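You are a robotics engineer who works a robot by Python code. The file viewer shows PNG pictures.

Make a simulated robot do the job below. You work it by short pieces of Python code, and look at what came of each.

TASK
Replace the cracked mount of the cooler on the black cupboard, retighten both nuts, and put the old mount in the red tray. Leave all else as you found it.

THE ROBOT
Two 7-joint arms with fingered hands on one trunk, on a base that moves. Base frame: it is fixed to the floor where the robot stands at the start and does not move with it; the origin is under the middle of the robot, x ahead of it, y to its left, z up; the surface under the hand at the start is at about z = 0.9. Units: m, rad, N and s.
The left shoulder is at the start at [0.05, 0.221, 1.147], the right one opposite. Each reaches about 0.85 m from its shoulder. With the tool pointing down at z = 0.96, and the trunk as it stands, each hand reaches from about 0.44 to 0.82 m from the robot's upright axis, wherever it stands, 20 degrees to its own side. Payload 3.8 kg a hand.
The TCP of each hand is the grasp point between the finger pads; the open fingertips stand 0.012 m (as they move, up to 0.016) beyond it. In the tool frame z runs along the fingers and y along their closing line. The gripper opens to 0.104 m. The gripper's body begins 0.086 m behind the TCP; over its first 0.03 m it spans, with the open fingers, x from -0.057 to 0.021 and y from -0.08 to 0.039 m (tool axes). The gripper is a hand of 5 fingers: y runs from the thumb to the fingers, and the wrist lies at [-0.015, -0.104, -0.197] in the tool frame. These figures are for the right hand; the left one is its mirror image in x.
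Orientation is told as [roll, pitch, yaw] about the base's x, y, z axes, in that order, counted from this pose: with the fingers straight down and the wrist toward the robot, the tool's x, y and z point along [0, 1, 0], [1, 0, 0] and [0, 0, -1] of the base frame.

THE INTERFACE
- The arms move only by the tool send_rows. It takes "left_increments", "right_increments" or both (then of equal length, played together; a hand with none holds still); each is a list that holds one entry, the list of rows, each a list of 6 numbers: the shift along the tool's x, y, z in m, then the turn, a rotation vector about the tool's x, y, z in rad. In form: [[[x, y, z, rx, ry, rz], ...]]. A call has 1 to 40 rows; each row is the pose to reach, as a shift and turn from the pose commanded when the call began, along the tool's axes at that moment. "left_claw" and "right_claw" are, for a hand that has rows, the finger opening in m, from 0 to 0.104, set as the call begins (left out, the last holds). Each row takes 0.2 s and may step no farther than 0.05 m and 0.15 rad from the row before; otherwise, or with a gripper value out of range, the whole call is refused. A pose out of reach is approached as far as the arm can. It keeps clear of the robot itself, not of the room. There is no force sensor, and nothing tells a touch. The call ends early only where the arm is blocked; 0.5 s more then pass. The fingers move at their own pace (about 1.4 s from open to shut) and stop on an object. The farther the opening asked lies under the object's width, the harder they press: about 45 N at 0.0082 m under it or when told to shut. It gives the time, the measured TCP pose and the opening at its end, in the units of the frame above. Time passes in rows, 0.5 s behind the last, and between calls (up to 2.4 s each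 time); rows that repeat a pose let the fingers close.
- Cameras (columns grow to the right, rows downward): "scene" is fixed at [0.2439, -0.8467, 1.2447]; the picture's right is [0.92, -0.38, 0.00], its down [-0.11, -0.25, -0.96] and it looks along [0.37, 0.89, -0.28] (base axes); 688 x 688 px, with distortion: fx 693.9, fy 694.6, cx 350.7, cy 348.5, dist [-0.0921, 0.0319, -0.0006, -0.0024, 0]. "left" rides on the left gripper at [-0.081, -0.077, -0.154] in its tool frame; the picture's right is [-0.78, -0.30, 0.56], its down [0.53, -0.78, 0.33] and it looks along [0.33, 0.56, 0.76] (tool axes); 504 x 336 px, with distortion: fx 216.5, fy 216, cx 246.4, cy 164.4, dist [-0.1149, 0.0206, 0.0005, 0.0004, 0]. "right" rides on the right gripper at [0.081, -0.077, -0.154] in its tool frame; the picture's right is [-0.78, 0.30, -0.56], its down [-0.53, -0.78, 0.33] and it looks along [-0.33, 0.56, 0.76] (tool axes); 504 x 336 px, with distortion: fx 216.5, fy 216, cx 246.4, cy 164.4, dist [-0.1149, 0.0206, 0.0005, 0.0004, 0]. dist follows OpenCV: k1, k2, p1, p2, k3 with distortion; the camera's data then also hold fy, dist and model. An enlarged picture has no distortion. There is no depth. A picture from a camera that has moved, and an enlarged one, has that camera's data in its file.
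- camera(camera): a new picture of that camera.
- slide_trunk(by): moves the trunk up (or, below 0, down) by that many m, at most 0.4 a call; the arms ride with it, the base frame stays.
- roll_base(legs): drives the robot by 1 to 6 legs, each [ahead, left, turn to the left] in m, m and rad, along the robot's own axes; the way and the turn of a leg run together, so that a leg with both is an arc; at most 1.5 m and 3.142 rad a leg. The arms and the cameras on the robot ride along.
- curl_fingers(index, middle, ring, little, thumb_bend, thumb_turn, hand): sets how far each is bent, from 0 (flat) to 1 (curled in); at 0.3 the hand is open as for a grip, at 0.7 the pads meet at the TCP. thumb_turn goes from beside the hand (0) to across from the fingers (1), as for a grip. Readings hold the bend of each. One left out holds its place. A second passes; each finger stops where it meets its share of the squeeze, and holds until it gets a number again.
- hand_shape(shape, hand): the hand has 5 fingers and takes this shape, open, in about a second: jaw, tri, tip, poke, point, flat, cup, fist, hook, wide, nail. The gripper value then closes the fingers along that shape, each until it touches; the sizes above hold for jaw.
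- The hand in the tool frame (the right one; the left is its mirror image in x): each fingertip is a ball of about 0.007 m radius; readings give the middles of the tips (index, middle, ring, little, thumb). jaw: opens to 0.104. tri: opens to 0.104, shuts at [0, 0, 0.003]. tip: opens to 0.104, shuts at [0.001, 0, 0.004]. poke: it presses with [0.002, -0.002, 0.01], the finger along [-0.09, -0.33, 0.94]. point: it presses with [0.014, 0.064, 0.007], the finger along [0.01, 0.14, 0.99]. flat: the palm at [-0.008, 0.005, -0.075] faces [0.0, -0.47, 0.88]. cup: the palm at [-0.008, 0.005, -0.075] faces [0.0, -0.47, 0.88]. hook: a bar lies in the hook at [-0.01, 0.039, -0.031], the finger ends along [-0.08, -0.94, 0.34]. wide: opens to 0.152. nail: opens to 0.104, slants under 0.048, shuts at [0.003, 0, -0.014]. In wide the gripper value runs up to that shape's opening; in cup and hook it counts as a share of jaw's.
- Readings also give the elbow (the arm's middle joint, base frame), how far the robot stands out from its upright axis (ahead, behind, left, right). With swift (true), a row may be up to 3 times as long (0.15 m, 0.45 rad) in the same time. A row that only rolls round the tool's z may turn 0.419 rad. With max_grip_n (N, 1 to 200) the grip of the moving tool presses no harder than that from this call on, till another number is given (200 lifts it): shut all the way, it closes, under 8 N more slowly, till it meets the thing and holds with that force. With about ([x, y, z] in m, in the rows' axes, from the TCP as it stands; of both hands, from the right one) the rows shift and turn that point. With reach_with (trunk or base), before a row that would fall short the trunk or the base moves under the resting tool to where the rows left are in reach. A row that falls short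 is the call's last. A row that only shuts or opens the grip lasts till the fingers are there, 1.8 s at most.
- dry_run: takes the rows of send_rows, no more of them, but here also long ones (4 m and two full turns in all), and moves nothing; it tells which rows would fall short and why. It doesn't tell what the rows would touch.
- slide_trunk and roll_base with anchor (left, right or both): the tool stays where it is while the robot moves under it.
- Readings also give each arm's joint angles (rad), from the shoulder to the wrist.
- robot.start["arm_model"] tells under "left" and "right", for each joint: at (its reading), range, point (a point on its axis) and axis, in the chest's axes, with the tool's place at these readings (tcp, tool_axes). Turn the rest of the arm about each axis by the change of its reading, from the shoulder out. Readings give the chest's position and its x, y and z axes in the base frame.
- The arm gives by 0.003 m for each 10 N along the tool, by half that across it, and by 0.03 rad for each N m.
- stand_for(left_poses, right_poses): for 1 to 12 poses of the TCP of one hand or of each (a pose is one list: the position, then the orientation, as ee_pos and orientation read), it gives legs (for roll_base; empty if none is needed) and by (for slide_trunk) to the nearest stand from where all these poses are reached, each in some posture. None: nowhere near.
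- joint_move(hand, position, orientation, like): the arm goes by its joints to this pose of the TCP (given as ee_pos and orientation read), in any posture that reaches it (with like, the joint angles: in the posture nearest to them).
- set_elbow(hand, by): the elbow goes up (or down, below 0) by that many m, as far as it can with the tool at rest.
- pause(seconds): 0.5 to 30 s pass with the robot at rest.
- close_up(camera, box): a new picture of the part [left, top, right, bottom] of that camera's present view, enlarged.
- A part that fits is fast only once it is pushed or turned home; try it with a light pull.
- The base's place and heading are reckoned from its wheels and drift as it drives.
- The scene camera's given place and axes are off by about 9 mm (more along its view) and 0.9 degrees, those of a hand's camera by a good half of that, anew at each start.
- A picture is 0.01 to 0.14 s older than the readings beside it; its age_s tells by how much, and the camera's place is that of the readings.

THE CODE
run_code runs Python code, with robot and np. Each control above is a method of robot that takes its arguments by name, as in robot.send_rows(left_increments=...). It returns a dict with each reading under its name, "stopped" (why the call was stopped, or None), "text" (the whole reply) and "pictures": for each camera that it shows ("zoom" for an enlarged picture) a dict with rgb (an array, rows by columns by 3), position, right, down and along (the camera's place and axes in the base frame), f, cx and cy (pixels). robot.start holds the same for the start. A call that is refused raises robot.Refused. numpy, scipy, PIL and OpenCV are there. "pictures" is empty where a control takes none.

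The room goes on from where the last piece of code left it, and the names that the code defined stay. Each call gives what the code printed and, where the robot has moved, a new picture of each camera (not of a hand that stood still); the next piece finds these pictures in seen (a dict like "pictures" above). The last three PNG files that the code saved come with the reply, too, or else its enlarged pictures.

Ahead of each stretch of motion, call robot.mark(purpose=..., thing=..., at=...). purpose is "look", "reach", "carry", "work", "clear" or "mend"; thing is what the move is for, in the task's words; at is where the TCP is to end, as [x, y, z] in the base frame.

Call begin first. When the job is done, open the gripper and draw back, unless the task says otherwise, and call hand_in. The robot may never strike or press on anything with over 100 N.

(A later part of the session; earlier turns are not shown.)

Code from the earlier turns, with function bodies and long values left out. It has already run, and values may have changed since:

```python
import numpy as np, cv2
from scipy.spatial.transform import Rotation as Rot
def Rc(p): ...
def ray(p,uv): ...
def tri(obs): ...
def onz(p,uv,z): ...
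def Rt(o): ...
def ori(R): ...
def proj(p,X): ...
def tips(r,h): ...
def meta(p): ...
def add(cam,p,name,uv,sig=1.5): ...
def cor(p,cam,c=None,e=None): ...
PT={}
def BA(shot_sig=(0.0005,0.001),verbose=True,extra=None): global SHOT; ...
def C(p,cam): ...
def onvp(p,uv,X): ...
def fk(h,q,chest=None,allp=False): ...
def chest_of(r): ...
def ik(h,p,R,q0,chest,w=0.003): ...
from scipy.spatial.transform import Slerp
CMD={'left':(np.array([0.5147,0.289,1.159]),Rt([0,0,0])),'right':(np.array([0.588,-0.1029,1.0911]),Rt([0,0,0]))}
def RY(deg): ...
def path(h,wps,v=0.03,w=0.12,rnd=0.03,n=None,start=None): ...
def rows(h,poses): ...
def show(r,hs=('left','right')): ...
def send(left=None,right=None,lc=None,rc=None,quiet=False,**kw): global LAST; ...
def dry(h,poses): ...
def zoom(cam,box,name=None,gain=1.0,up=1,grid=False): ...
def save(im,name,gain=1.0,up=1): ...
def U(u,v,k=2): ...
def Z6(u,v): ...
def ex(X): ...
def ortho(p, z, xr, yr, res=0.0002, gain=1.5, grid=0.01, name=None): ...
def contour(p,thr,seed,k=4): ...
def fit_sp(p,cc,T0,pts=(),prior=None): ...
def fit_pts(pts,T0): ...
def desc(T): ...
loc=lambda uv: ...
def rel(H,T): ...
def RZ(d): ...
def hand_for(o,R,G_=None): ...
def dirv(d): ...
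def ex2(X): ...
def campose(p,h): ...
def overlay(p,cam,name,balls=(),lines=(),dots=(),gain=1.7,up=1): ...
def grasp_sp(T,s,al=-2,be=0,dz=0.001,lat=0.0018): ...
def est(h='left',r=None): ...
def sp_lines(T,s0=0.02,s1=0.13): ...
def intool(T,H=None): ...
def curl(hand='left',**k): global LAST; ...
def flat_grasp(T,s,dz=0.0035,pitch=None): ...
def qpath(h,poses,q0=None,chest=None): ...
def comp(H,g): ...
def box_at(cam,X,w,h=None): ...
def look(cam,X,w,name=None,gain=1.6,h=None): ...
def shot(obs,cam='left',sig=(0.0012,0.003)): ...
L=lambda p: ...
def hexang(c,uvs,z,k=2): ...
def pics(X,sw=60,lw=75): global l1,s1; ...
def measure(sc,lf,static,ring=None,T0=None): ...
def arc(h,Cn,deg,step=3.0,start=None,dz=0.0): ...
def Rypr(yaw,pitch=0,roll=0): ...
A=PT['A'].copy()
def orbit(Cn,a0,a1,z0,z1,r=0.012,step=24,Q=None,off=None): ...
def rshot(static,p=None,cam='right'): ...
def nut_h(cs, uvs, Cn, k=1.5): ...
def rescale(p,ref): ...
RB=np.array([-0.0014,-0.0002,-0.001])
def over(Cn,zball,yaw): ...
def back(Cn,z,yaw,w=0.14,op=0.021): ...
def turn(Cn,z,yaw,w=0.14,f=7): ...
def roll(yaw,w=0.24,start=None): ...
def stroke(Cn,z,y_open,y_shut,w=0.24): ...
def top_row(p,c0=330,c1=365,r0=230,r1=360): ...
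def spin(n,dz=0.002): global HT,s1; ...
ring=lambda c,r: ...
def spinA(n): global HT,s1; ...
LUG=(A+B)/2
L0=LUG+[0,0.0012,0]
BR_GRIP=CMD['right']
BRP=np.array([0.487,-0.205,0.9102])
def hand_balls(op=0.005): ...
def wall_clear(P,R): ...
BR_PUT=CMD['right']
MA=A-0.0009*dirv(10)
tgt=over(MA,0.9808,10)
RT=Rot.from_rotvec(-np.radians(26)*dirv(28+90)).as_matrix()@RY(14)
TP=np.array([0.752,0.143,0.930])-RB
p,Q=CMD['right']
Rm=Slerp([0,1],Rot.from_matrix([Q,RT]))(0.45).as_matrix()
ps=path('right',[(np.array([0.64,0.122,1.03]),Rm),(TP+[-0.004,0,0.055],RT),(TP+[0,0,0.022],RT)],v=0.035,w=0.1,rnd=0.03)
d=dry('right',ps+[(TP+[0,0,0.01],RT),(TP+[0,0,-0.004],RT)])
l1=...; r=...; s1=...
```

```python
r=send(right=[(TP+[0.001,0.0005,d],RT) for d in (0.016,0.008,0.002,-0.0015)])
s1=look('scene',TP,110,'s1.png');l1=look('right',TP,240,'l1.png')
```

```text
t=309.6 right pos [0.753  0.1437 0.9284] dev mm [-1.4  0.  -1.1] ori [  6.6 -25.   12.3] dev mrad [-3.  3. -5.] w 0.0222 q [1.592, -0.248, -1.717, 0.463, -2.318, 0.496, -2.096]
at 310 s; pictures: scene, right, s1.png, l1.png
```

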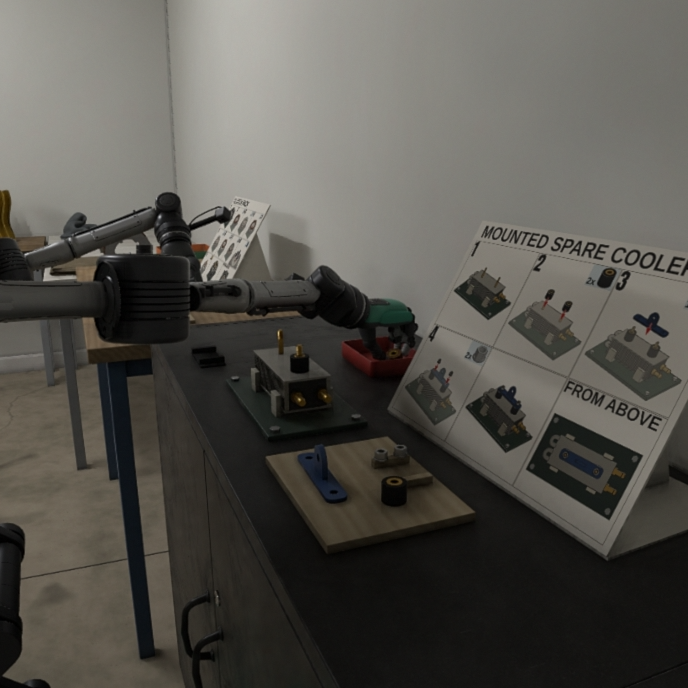

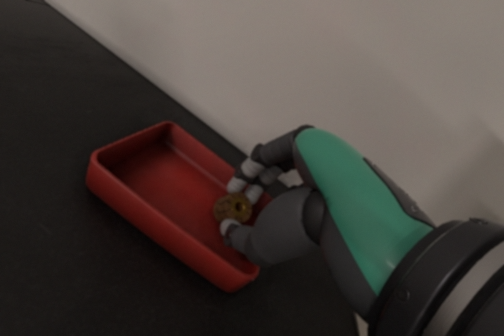

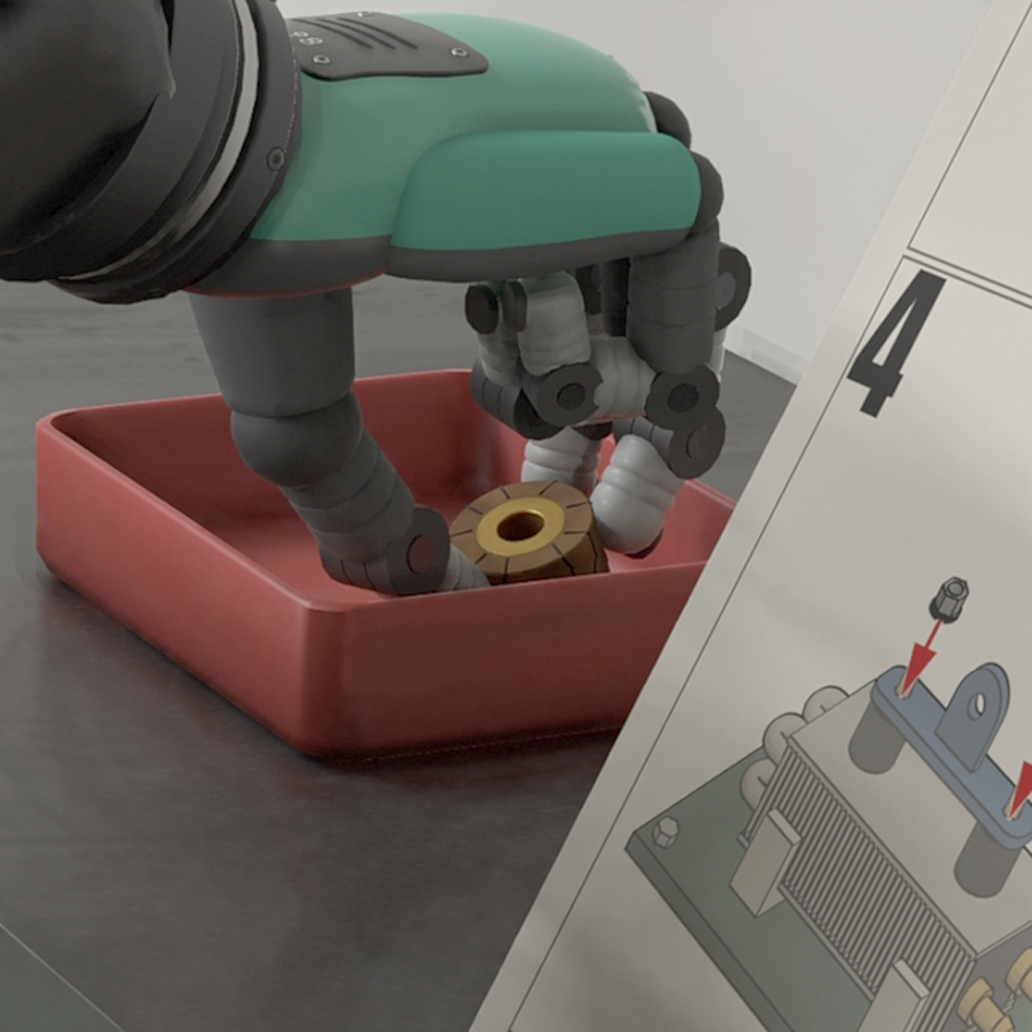

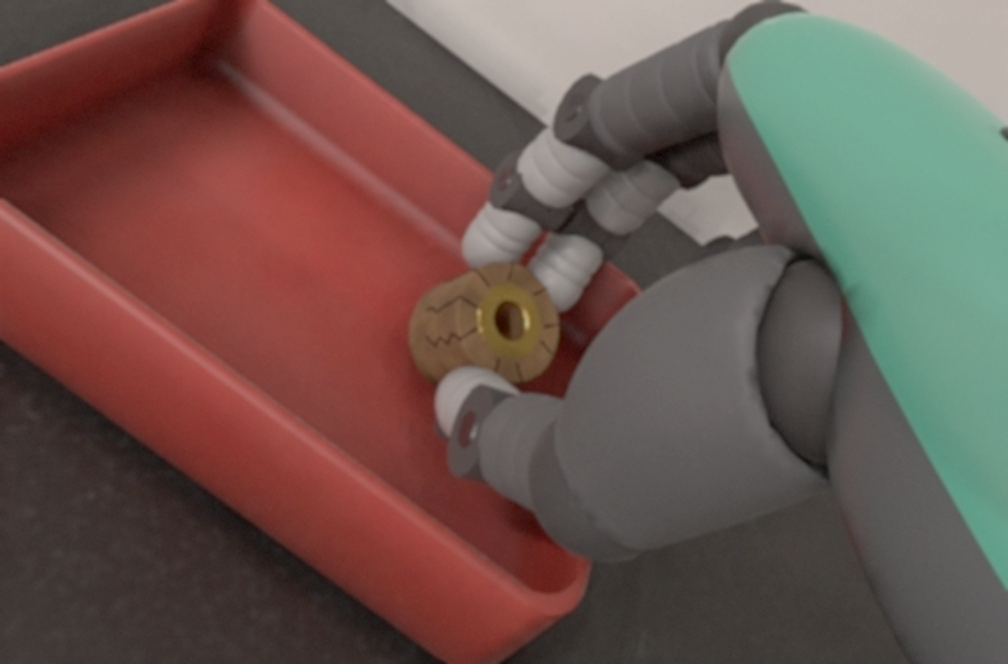

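```python
p,Q=CMD['right']
robot.mark(purpose='clear',thing='cracked mount, in the red tray',at=list(p+[-0.006,0,0.045]))
r=send(right=[(p,Q),(p+[0,0,0.003],Q),(p+[-0.001,0,0.012],Q),(p+[-0.003,0,0.028],Q),(p+[-0.006,0,0.045],Q)],rc=0.035)
l2=look('right',TP,240,'l2.png')
NM=PT['new']-0.0003*dirv(-15)
tgt=over(NM+[0,0.001,0],0.9268,-15)
ps=path('right',[(np.array([0.66,0.115,1.035]),Slerp([0,1],Rot.from_matrix([Q,RY(0)]))(0.35).as_matrix()),over(np.array([0.555,0.0]),1.04,-3),over(np.array([0.538,-0.16]),1.01,-10),over(NM+[0,0.001,0],0.975,-15),over(NM+[0,0.001,0],0.941,-15)],v=0.042,w=0.13,rnd=0.03)+[over(NM+[0,0.001,0],0.932,-15),tgt]
print(np.round([x[0] for x in ps],3));d=dry('right',ps)
if 'every row is in reach' in d['text']:
    robot.mark(purpose='reach',thing='new mount',at=list(tgt[0]))
    r=send(right=ps,rc=0.041);print(r['right_fingertips'])
    s1=look('scene',NM,80,'s1.png');l1=look('right',NM,150,'l1.png')
```

```text
t=311.9 right pos [0.7474 0.1443 0.9743] dev mm [-1.   0.6 -0.2] ori [  6.6 -25.2  12.3] dev mrad [-1.  0. -4.] w 0.0362 q [1.682, -0.164, -1.698, 0.635, -2.302, 0.597, -2.068]
[[ 0.735  0.139  0.984]
 [ 0.708  0.131  1.002]
 [ 0.675  0.12   1.024]
 [ 0.646  0.099  1.036]
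 [ 0.618  0.069  1.039]
 [ 0.591  0.039  1.041]
 [ 0.566  0.008  1.043]
 [ 0.553 -0.029  1.039]
 [ 0.549 -0.069  1.032]
 [ 0.545 -0.108  1.024]
 [ 0.541 -0.148  1.016]
 [ 0.54  -0.188  1.007]
 [ 0.54  -0.227  0.995]
 [ 0.54  -0.266  0.984]
 [ 0.54  -0.282  0.962]
 [ 0.54  -0.282  0.945]
 [ 0.54  -0.282  0.936]
 [ 0.54  -0.282  0.931]]
every row is in reach
right fingertips at the last pose, as now bent (base frame): [[0.565, -0.28, 0.927], [0.561, -0.298, 0.927], [0.526, -0.305, 0.986], [0.522, -0.315, 0.993], [0.515, -0.276, 0.928]]
t=315.8 right pos [ 0.5395 -0.2821  0.9316] dev mm [-1.   0.   0.3] ori [  0.2  -0.1 -14.7] dev mrad [ 3. -2.  5.] w 0.0414 q [1.812, 1.203, -1.724, 1.997, -2.159, 1.204, -1.955]
[[0.0087, 0.0281, 0.0042], [-0.0087, 0.0275, 0.0043], [-0.0247, -0.0071, -0.0547], [-0.0357, -0.0074, -0.0612], [0.0007, -0.0274, 0.0034]]
at 316 s; pictures: scene, right, l2.png, s1.png, l1.png
```

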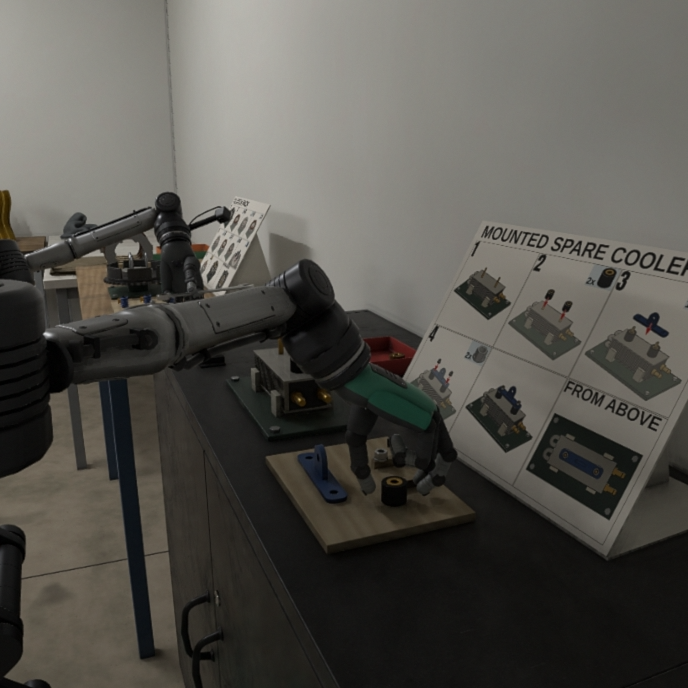

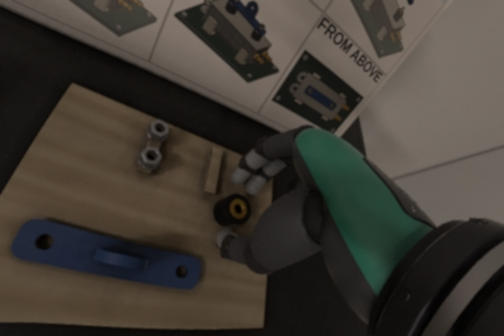

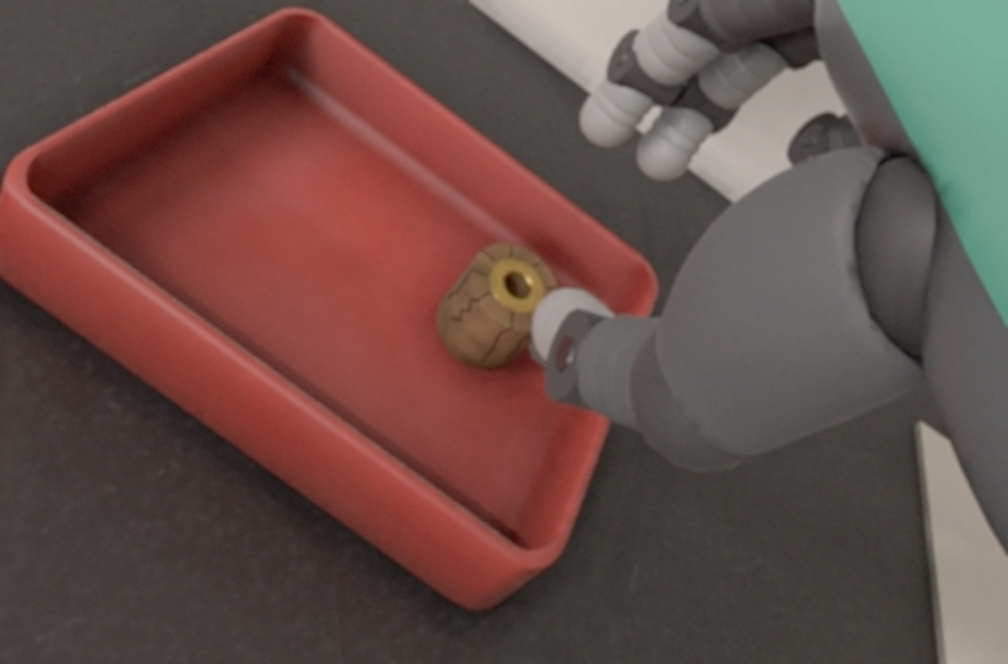

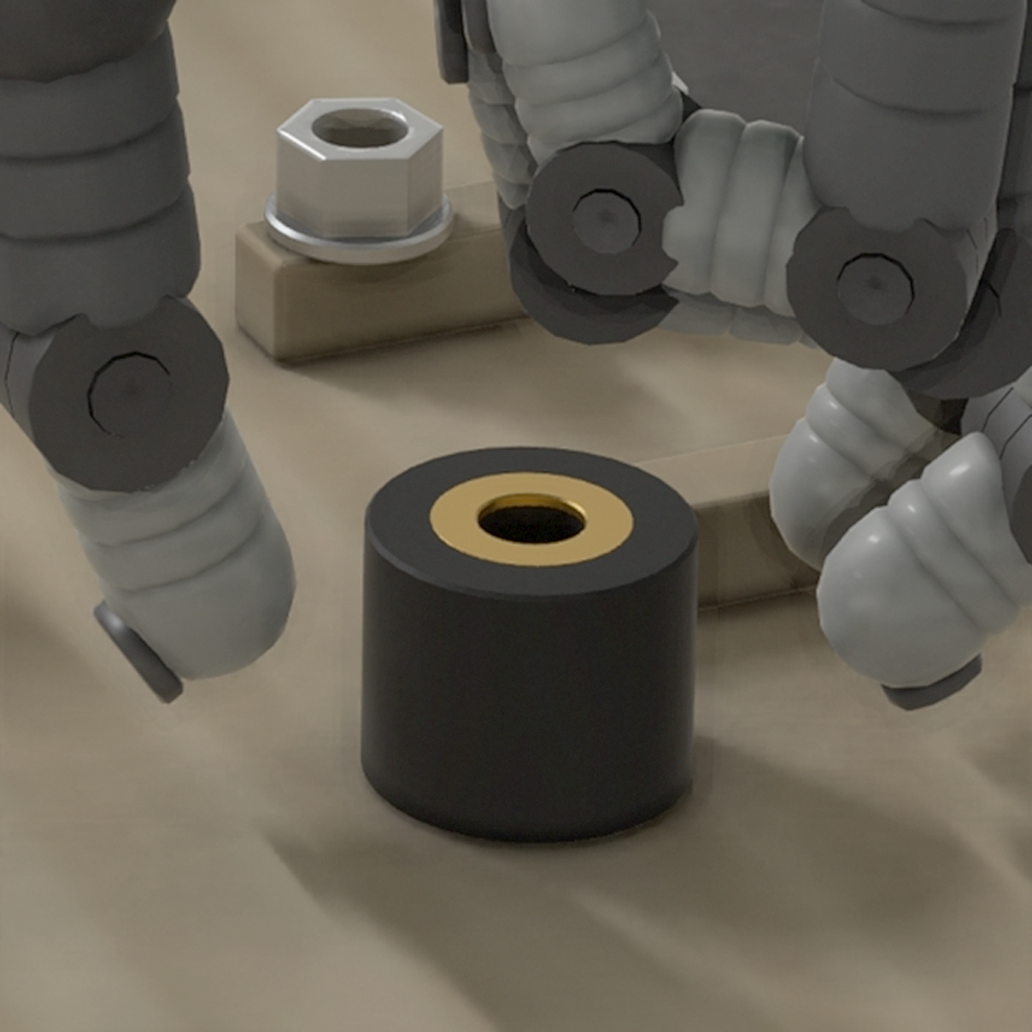

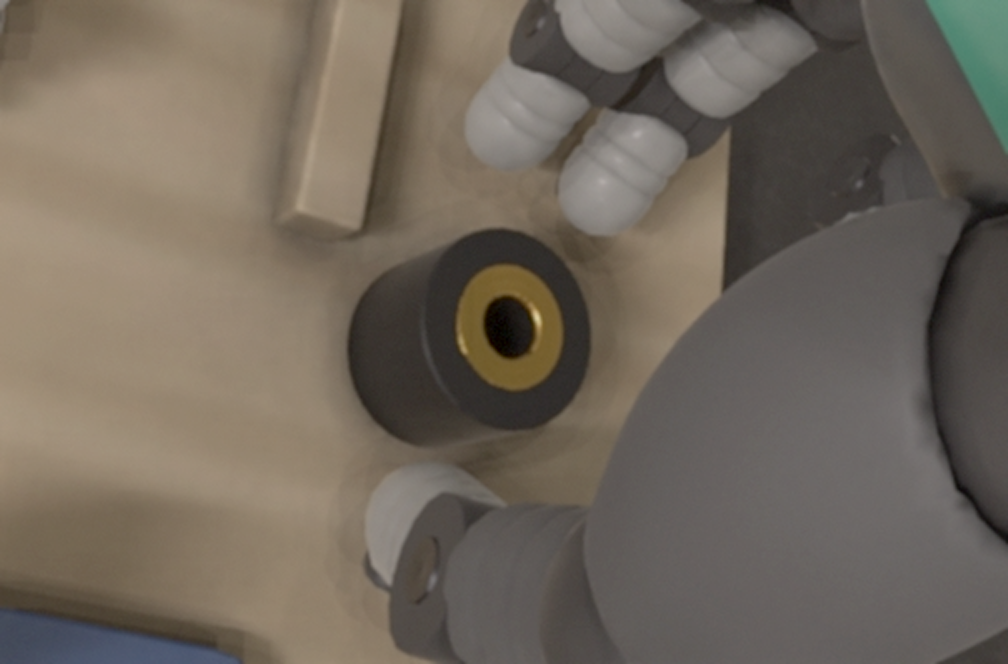

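```python
r=send(right=[CMD['right']],rc=0.0,max_grip_n=6);print(r['right_fingertips'])
p,Q=CMD['right'];MA2=A+0.0003*dirv(10)
robot.mark(purpose='carry',thing='new mount, onto the left stud',at=list(over(MA2,0.9805,10)[0]))
ps=[(p+[0,0,0.004],Q)]+path('right',[(p+[0,0.004,0.05],Q),over(np.array([0.541,-0.07]),1.04,0),over(MA2,1.04,10),over(MA2,1.0235,10)],v=0.036,w=0.13,rnd=0.025,start=(p+[0,0,0.004],Q))
print(np.round([x[0] for x in ps],3))
r=send(right=ps);print(r['right_fingertips'])
s1=look('scene',A+[0,0,0.005],70,'s1.png');l1=look('right',A+[0,0,0.02],150,'l1.png')
```

```text
t=317.0 right pos [ 0.5393 -0.2823  0.9318] dev mm [-1.2 -0.2  0.5] ori [  0.2  -0.1 -14.8] dev mrad [ 3. -2.  4.] w 0.0233 q [1.812, 1.203, -1.724, 1.998, -2.159, 1.204, -1.955]
[[0.0096, 0.0161, 0.0038], [-0.0089, 0.0174, 0.0038], [-0.0247, -0.0071, -0.0547], [-0.0357, -0.0074, -0.0612], [-0.0001, -0.0222, 0.0039]]
[[ 0.54  -0.282  0.935]
 [ 0.54  -0.281  0.949]
 [ 0.541 -0.275  0.974]
 [ 0.541 -0.25   0.99 ]
 [ 0.541 -0.218  1.   ]
 [ 0.541 -0.186  1.009]
 [ 0.542 -0.154  1.019]
 [ 0.542 -0.121  1.029]
 [ 0.542 -0.089  1.039]
 [ 0.543 -0.056  1.044]
 [ 0.543 -0.023  1.044]
 [ 0.543  0.011  1.044]
 [ 0.544  0.044  1.044]
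 [ 0.544  0.078  1.044]
 [ 0.544  0.102  1.041]
 [ 0.544  0.103  1.028]]
t=320.7 right pos [0.5433 0.1026 1.0268] dev mm [-1.  -0.8 -1.2] ori [ 0.1 -0.3  9.9] dev mrad [ 2. -5. -3.] w 0.0198 q [1.909, 0.171, -1.566, 1.504, -1.983, 1.37, -1.929]
[[0.0083, 0.0152, 0.0043], [-0.0087, 0.0155, 0.0034], [-0.0254, -0.0049, -0.0653], [-0.0366, -0.006, -0.0701], [0.0001, -0.019, 0.003]]
at 321 s; pictures: scene, right, s1.png, l1.png
```

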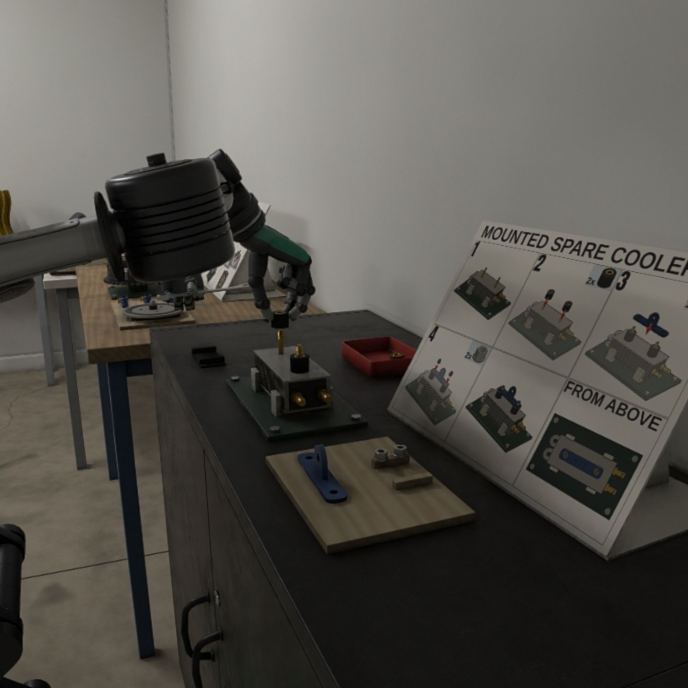

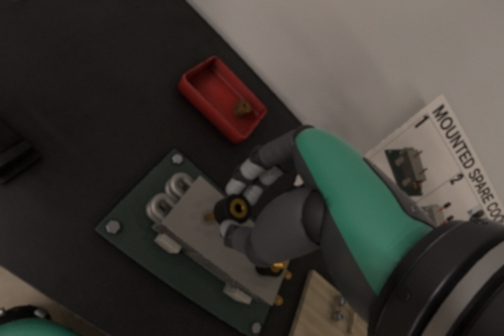

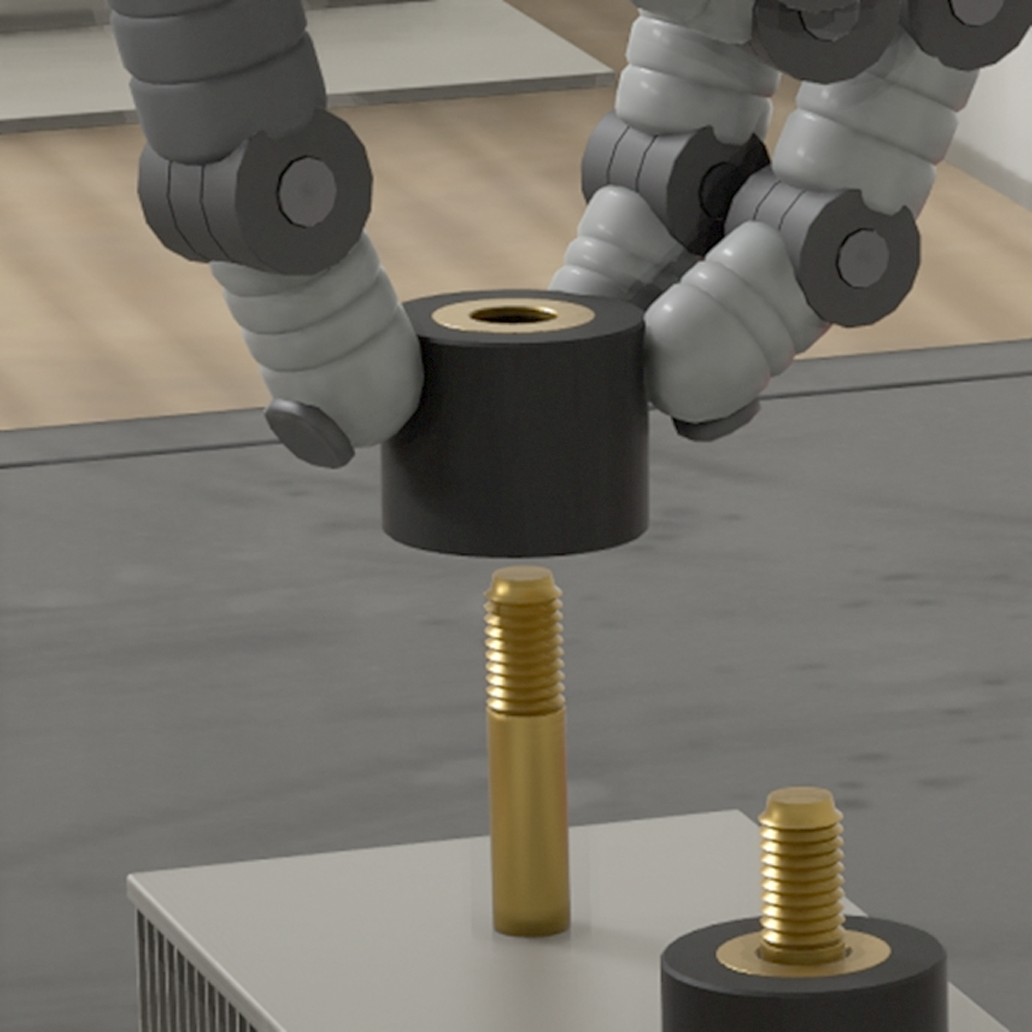

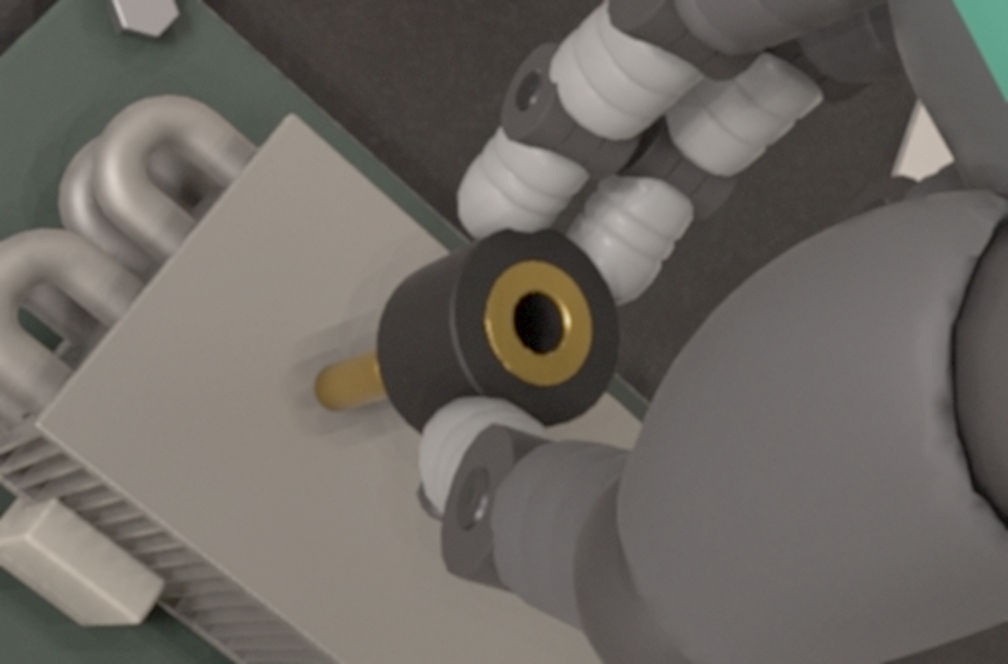

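```python
cs=C(s1,'scene')
cr=rshot([(PT['c_fl'],(290,114)),(PT['c_nl'],(37,424)),(np.r_[A[:2],0.9638],(334,388))])
X,e=tri([(cs,U(513.5,315,1.5)),(cr,U(540,322,2))]);print(X,e,(X-A)*1e3)
print('stud in scene',(proj(cs,A)+.5)*1.5-.5, 'bottom centre',onvp(cs,U(515.5,527,1.5),X)-A)
overlay(l1,'right','o.png',lines=[ring(X,0.0135),ring(X-[0,0,0.0223],0.0135)],up=2)
```

```text
shot corr [ 0.4282  0.1436  0.4487  0.2831 -1.3466 -0.8711] res [ 1.1  0.  -0.4  0.1 -0.5 -0.3]
[0.5422 0.1027 1.0285] [0.0, 0.0] [-0.3643 -0.3964 27.0134]
stud in scene [[522.8716 573.9296]] bottom centre [-0.0007 -0.0003  0.005 ]
at 321 s; pictures: o.png
```

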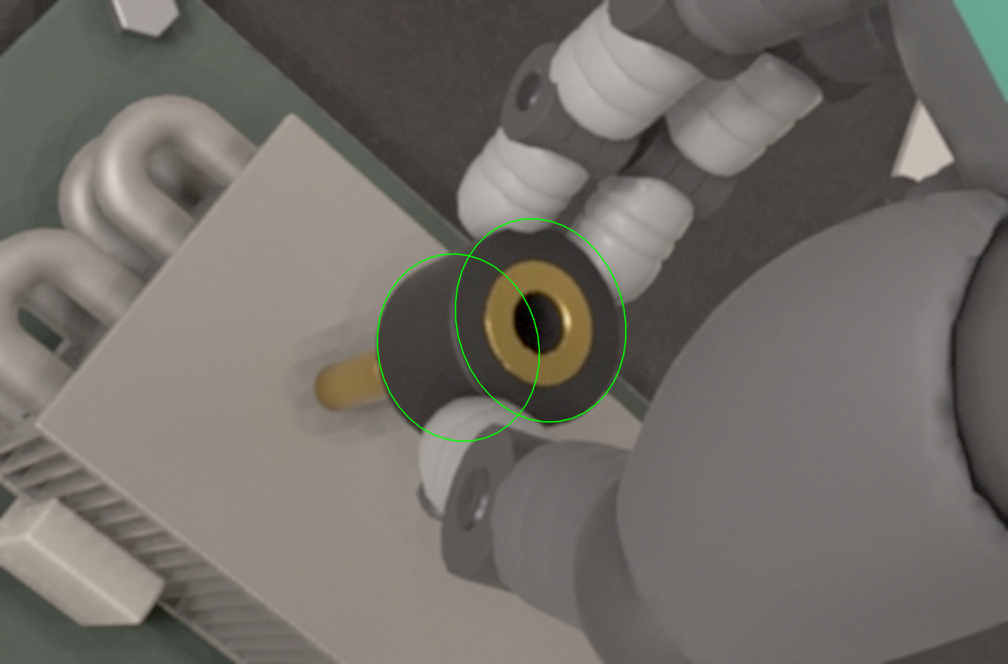

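```python
p,Q=CMD['right'];p=p+[0.0005,0.0003,0]
r=send(right=[(p-[0,0,d],Q) for d in (0.001,0.0035,0.006,0.009,0.013,0.019,0.026,0.033,0.038,0.0415,0.043)]);print(r['right_fingertips'])
s1=look('scene',A-[0,0,0.015],70,'s1.png');l1=look('right',A-[0,0,0.015],150,'l1.png')
```

```text
t=323.1 right pos [0.544  0.103  0.9864] dev mm [-0.8 -0.7  1.4] ori [ 0.1 -0.3  9.8] dev mrad [ 3. -5. -4.] w 0.0183 q [1.852, 0.178, -1.62, 1.531, -2.047, 1.318, -1.881]
[[0.0083, 0.0152, 0.0043], [-0.0089, 0.0148, 0.0043], [-0.0254, -0.0049, -0.0653], [-0.0366, -0.006, -0.0701], [0.0015, -0.0194, 0.0027]]
at 323 s; pictures: scene, right, s1.png, l1.png
```

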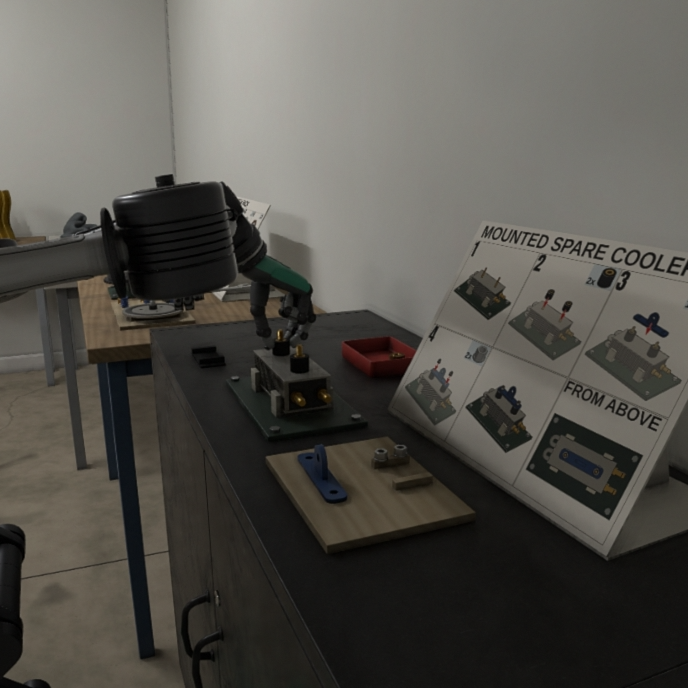

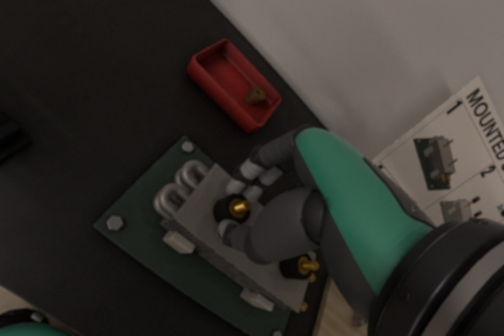

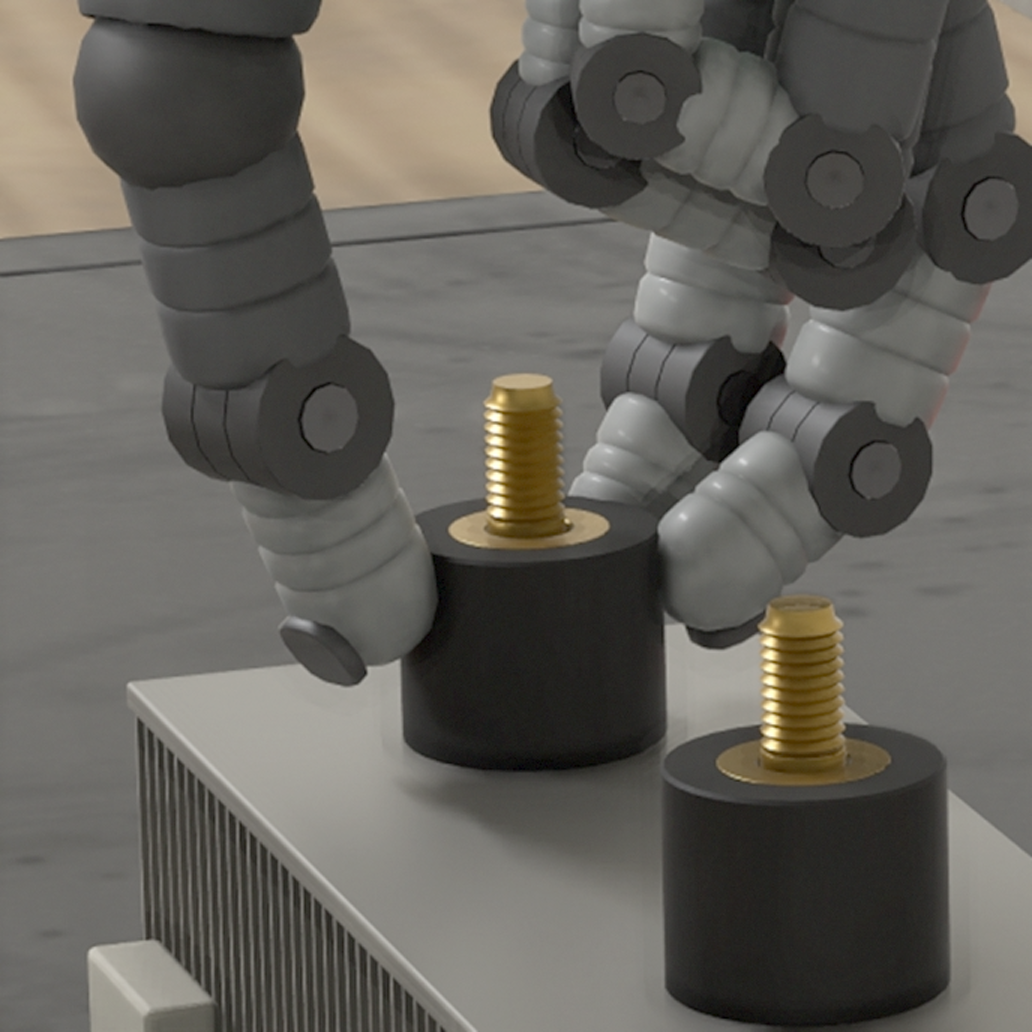

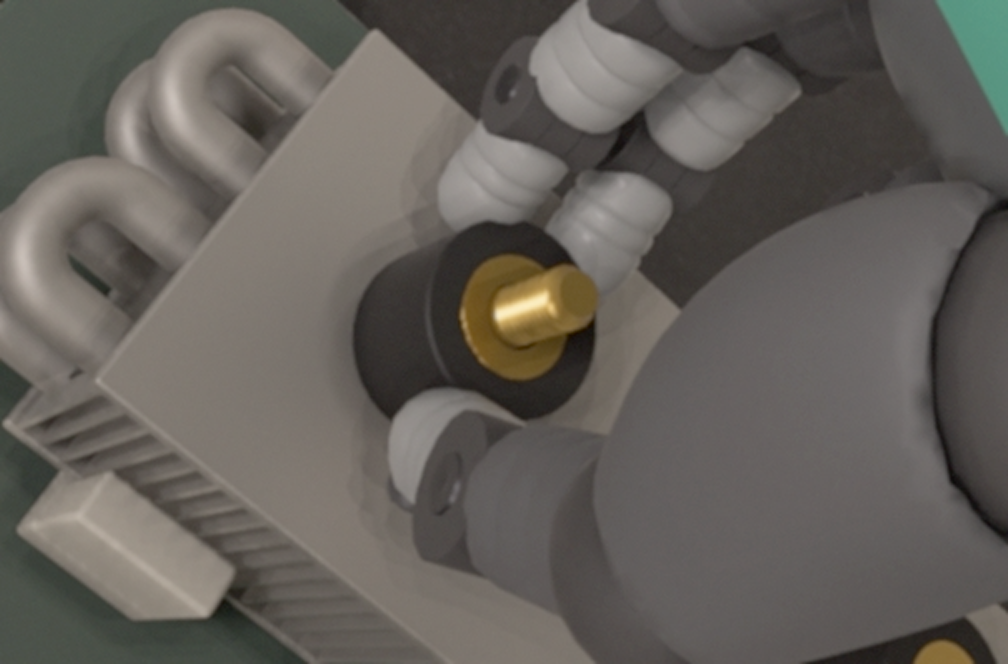

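```python
p,Q=CMD['right']
robot.mark(purpose='clear',thing='new mount, seated on its stud',at=list(p+[0,0,0.03]))
r=send(right=[(p,Q),(p+[0,0,0.008],Q),(p+[0,0,0.026],Q)],rc=0.038,quiet=True)
pb,Qb=BR_PUT
robot.mark(purpose='reach',thing='blue bracket, by its lug',at=list(pb))
ps=path('right',[(p+[-0.002,-0.012,0.052],Q),over(np.array([0.515,-0.06]),1.03,3),(pb+[0,0.002,0.05],Qb),(pb+[0,0,0.012],Qb)],v=0.04,w=0.13,rnd=0.03)+[(pb+[0,0,0.004],Qb),(pb,Qb)]
print(np.round([x[0] for x in ps],3))
r=send(right=ps,rc=0.02);print(r['right_fingertips'])
s1=look('scene',BRP+[0,0,0.015],110,'s1.png');l1=look('right',BRP+[0,0,0.02],170,'l1.png')
```

```text
[[ 0.544  0.097  1.026]
 [ 0.539  0.072  1.037]
 [ 0.533  0.033  1.036]
 [ 0.526 -0.006  1.035]
 [ 0.519 -0.044  1.034]
 [ 0.512 -0.082  1.027]
 [ 0.505 -0.119  1.016]
 [ 0.498 -0.156  1.004]
 [ 0.491 -0.192  0.992]
 [ 0.488 -0.204  0.967]
 [ 0.488 -0.205  0.951]
 [ 0.488 -0.205  0.943]
 [ 0.488 -0.205  0.939]]
t=328.2 right pos [ 0.4876 -0.2058  0.9376] dev mm [-0.8 -1.  -1.4] ori [-0.3 -0.1 -0.9] dev mrad [-5. -2.  4.] w 0.0196 q [1.778, 1.196, -1.672, 2.215, -2.162, 1.22, -1.988]
[[0.0072, 0.0173, 0.0035], [-0.0088, 0.0176, 0.0038], [-0.0249, -0.0068, -0.0547], [-0.0355, -0.0078, -0.0623], [-0.0003, -0.0181, 0.0022]]
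at 328 s; pictures: scene, right, s1.png, l1.png
```

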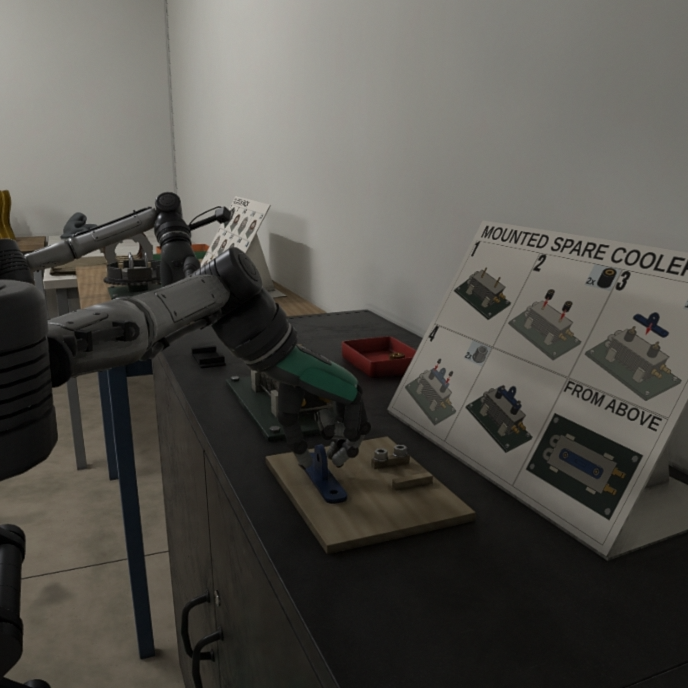

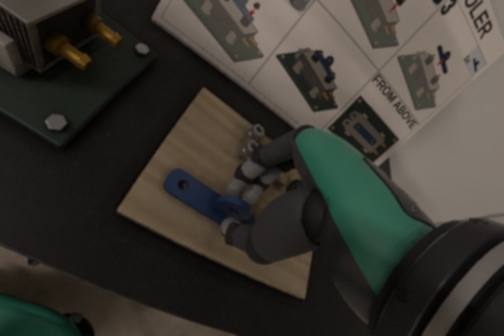

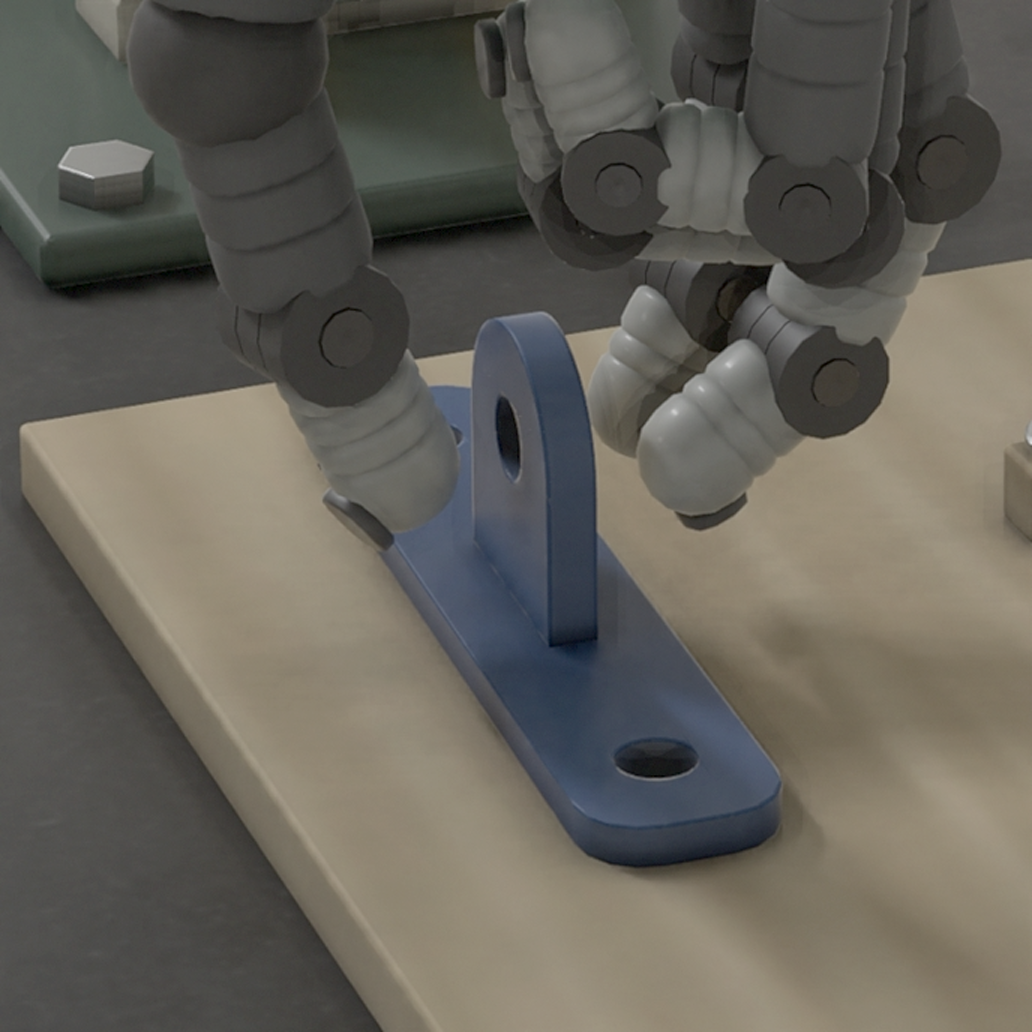

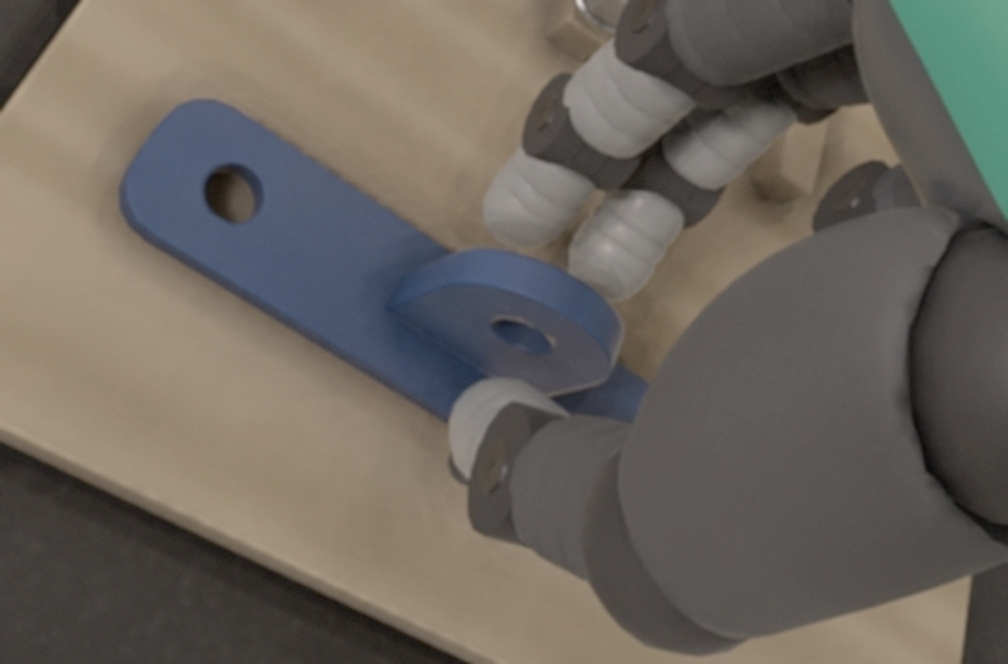

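```python
r=send(right=[CMD['right']],rc=0.0,max_grip_n=8);print(r['right_fingertips'])
p,Q=CMD['right']
robot.mark(purpose='carry',thing='blue bracket, back onto both studs',at=list(BR_GRIP[0]))
ps=[(p+[0,0,0.004],Q)]+path('right',[(p+[0,0.003,0.05],Q),over(np.array([0.512,-0.085]),1.042,0),over(L0,1.043,0),over(L0,1.0315,0)],v=0.033,w=0.13,rnd=0.025,start=(p+[0,0,0.004],Q))
print(np.round([x[0] for x in ps],3))
r=send(right=ps);print(r['right_fingertips'])
s1=look('scene',LUG,70,'s1.png');l1=look('right',LUG+[0,0.015,0.005],170,'l1.png')
```

```text
t=330.0 right pos [ 0.4875 -0.2055  0.9378] dev mm [-0.9 -0.7 -1.2] ori [-0.2 -0.1 -0.9] dev mrad [-3. -2.  4.] w 0.0021 q [1.778, 1.196, -1.672, 2.215, -2.162, 1.22, -1.988]
[[0.0084, 0.0073, 0.0042], [-0.009, 0.0076, 0.0023], [-0.0252, -0.0075, -0.061], [-0.036, -0.0077, -0.0679], [0.0, -0.0102, 0.0028]]
[[ 0.488 -0.205  0.943]
 [ 0.488 -0.204  0.956]
 [ 0.489 -0.2    0.981]
 [ 0.493 -0.179  1.   ]
 [ 0.499 -0.15   1.014]
 [ 0.505 -0.122  1.028]
 [ 0.512 -0.093  1.041]
 [ 0.518 -0.063  1.047]
 [ 0.524 -0.032  1.047]
 [ 0.531 -0.     1.047]
 [ 0.537  0.031  1.047]
 [ 0.543  0.057  1.047]
 [ 0.543  0.06   1.036]]
t=333.0 right pos [0.5416 0.0616 1.0352] dev mm [-1.5  2.1 -0.8] ori [ 0.2 -0.1  0.1] dev mrad [ 4. -2.  1.] w 0.0021 q [1.944, 0.257, -1.573, 1.59, -1.977, 1.471, -1.785]
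[[0.0089, 0.0057, 0.004], [-0.0087, 0.0069, 0.0048], [-0.0252, -0.0051, -0.0662], [-0.0373, -0.005, -0.0708], [-0.001, -0.01, 0.0032]]
at 333 s; pictures: scene, right, s1.png, l1.png
```

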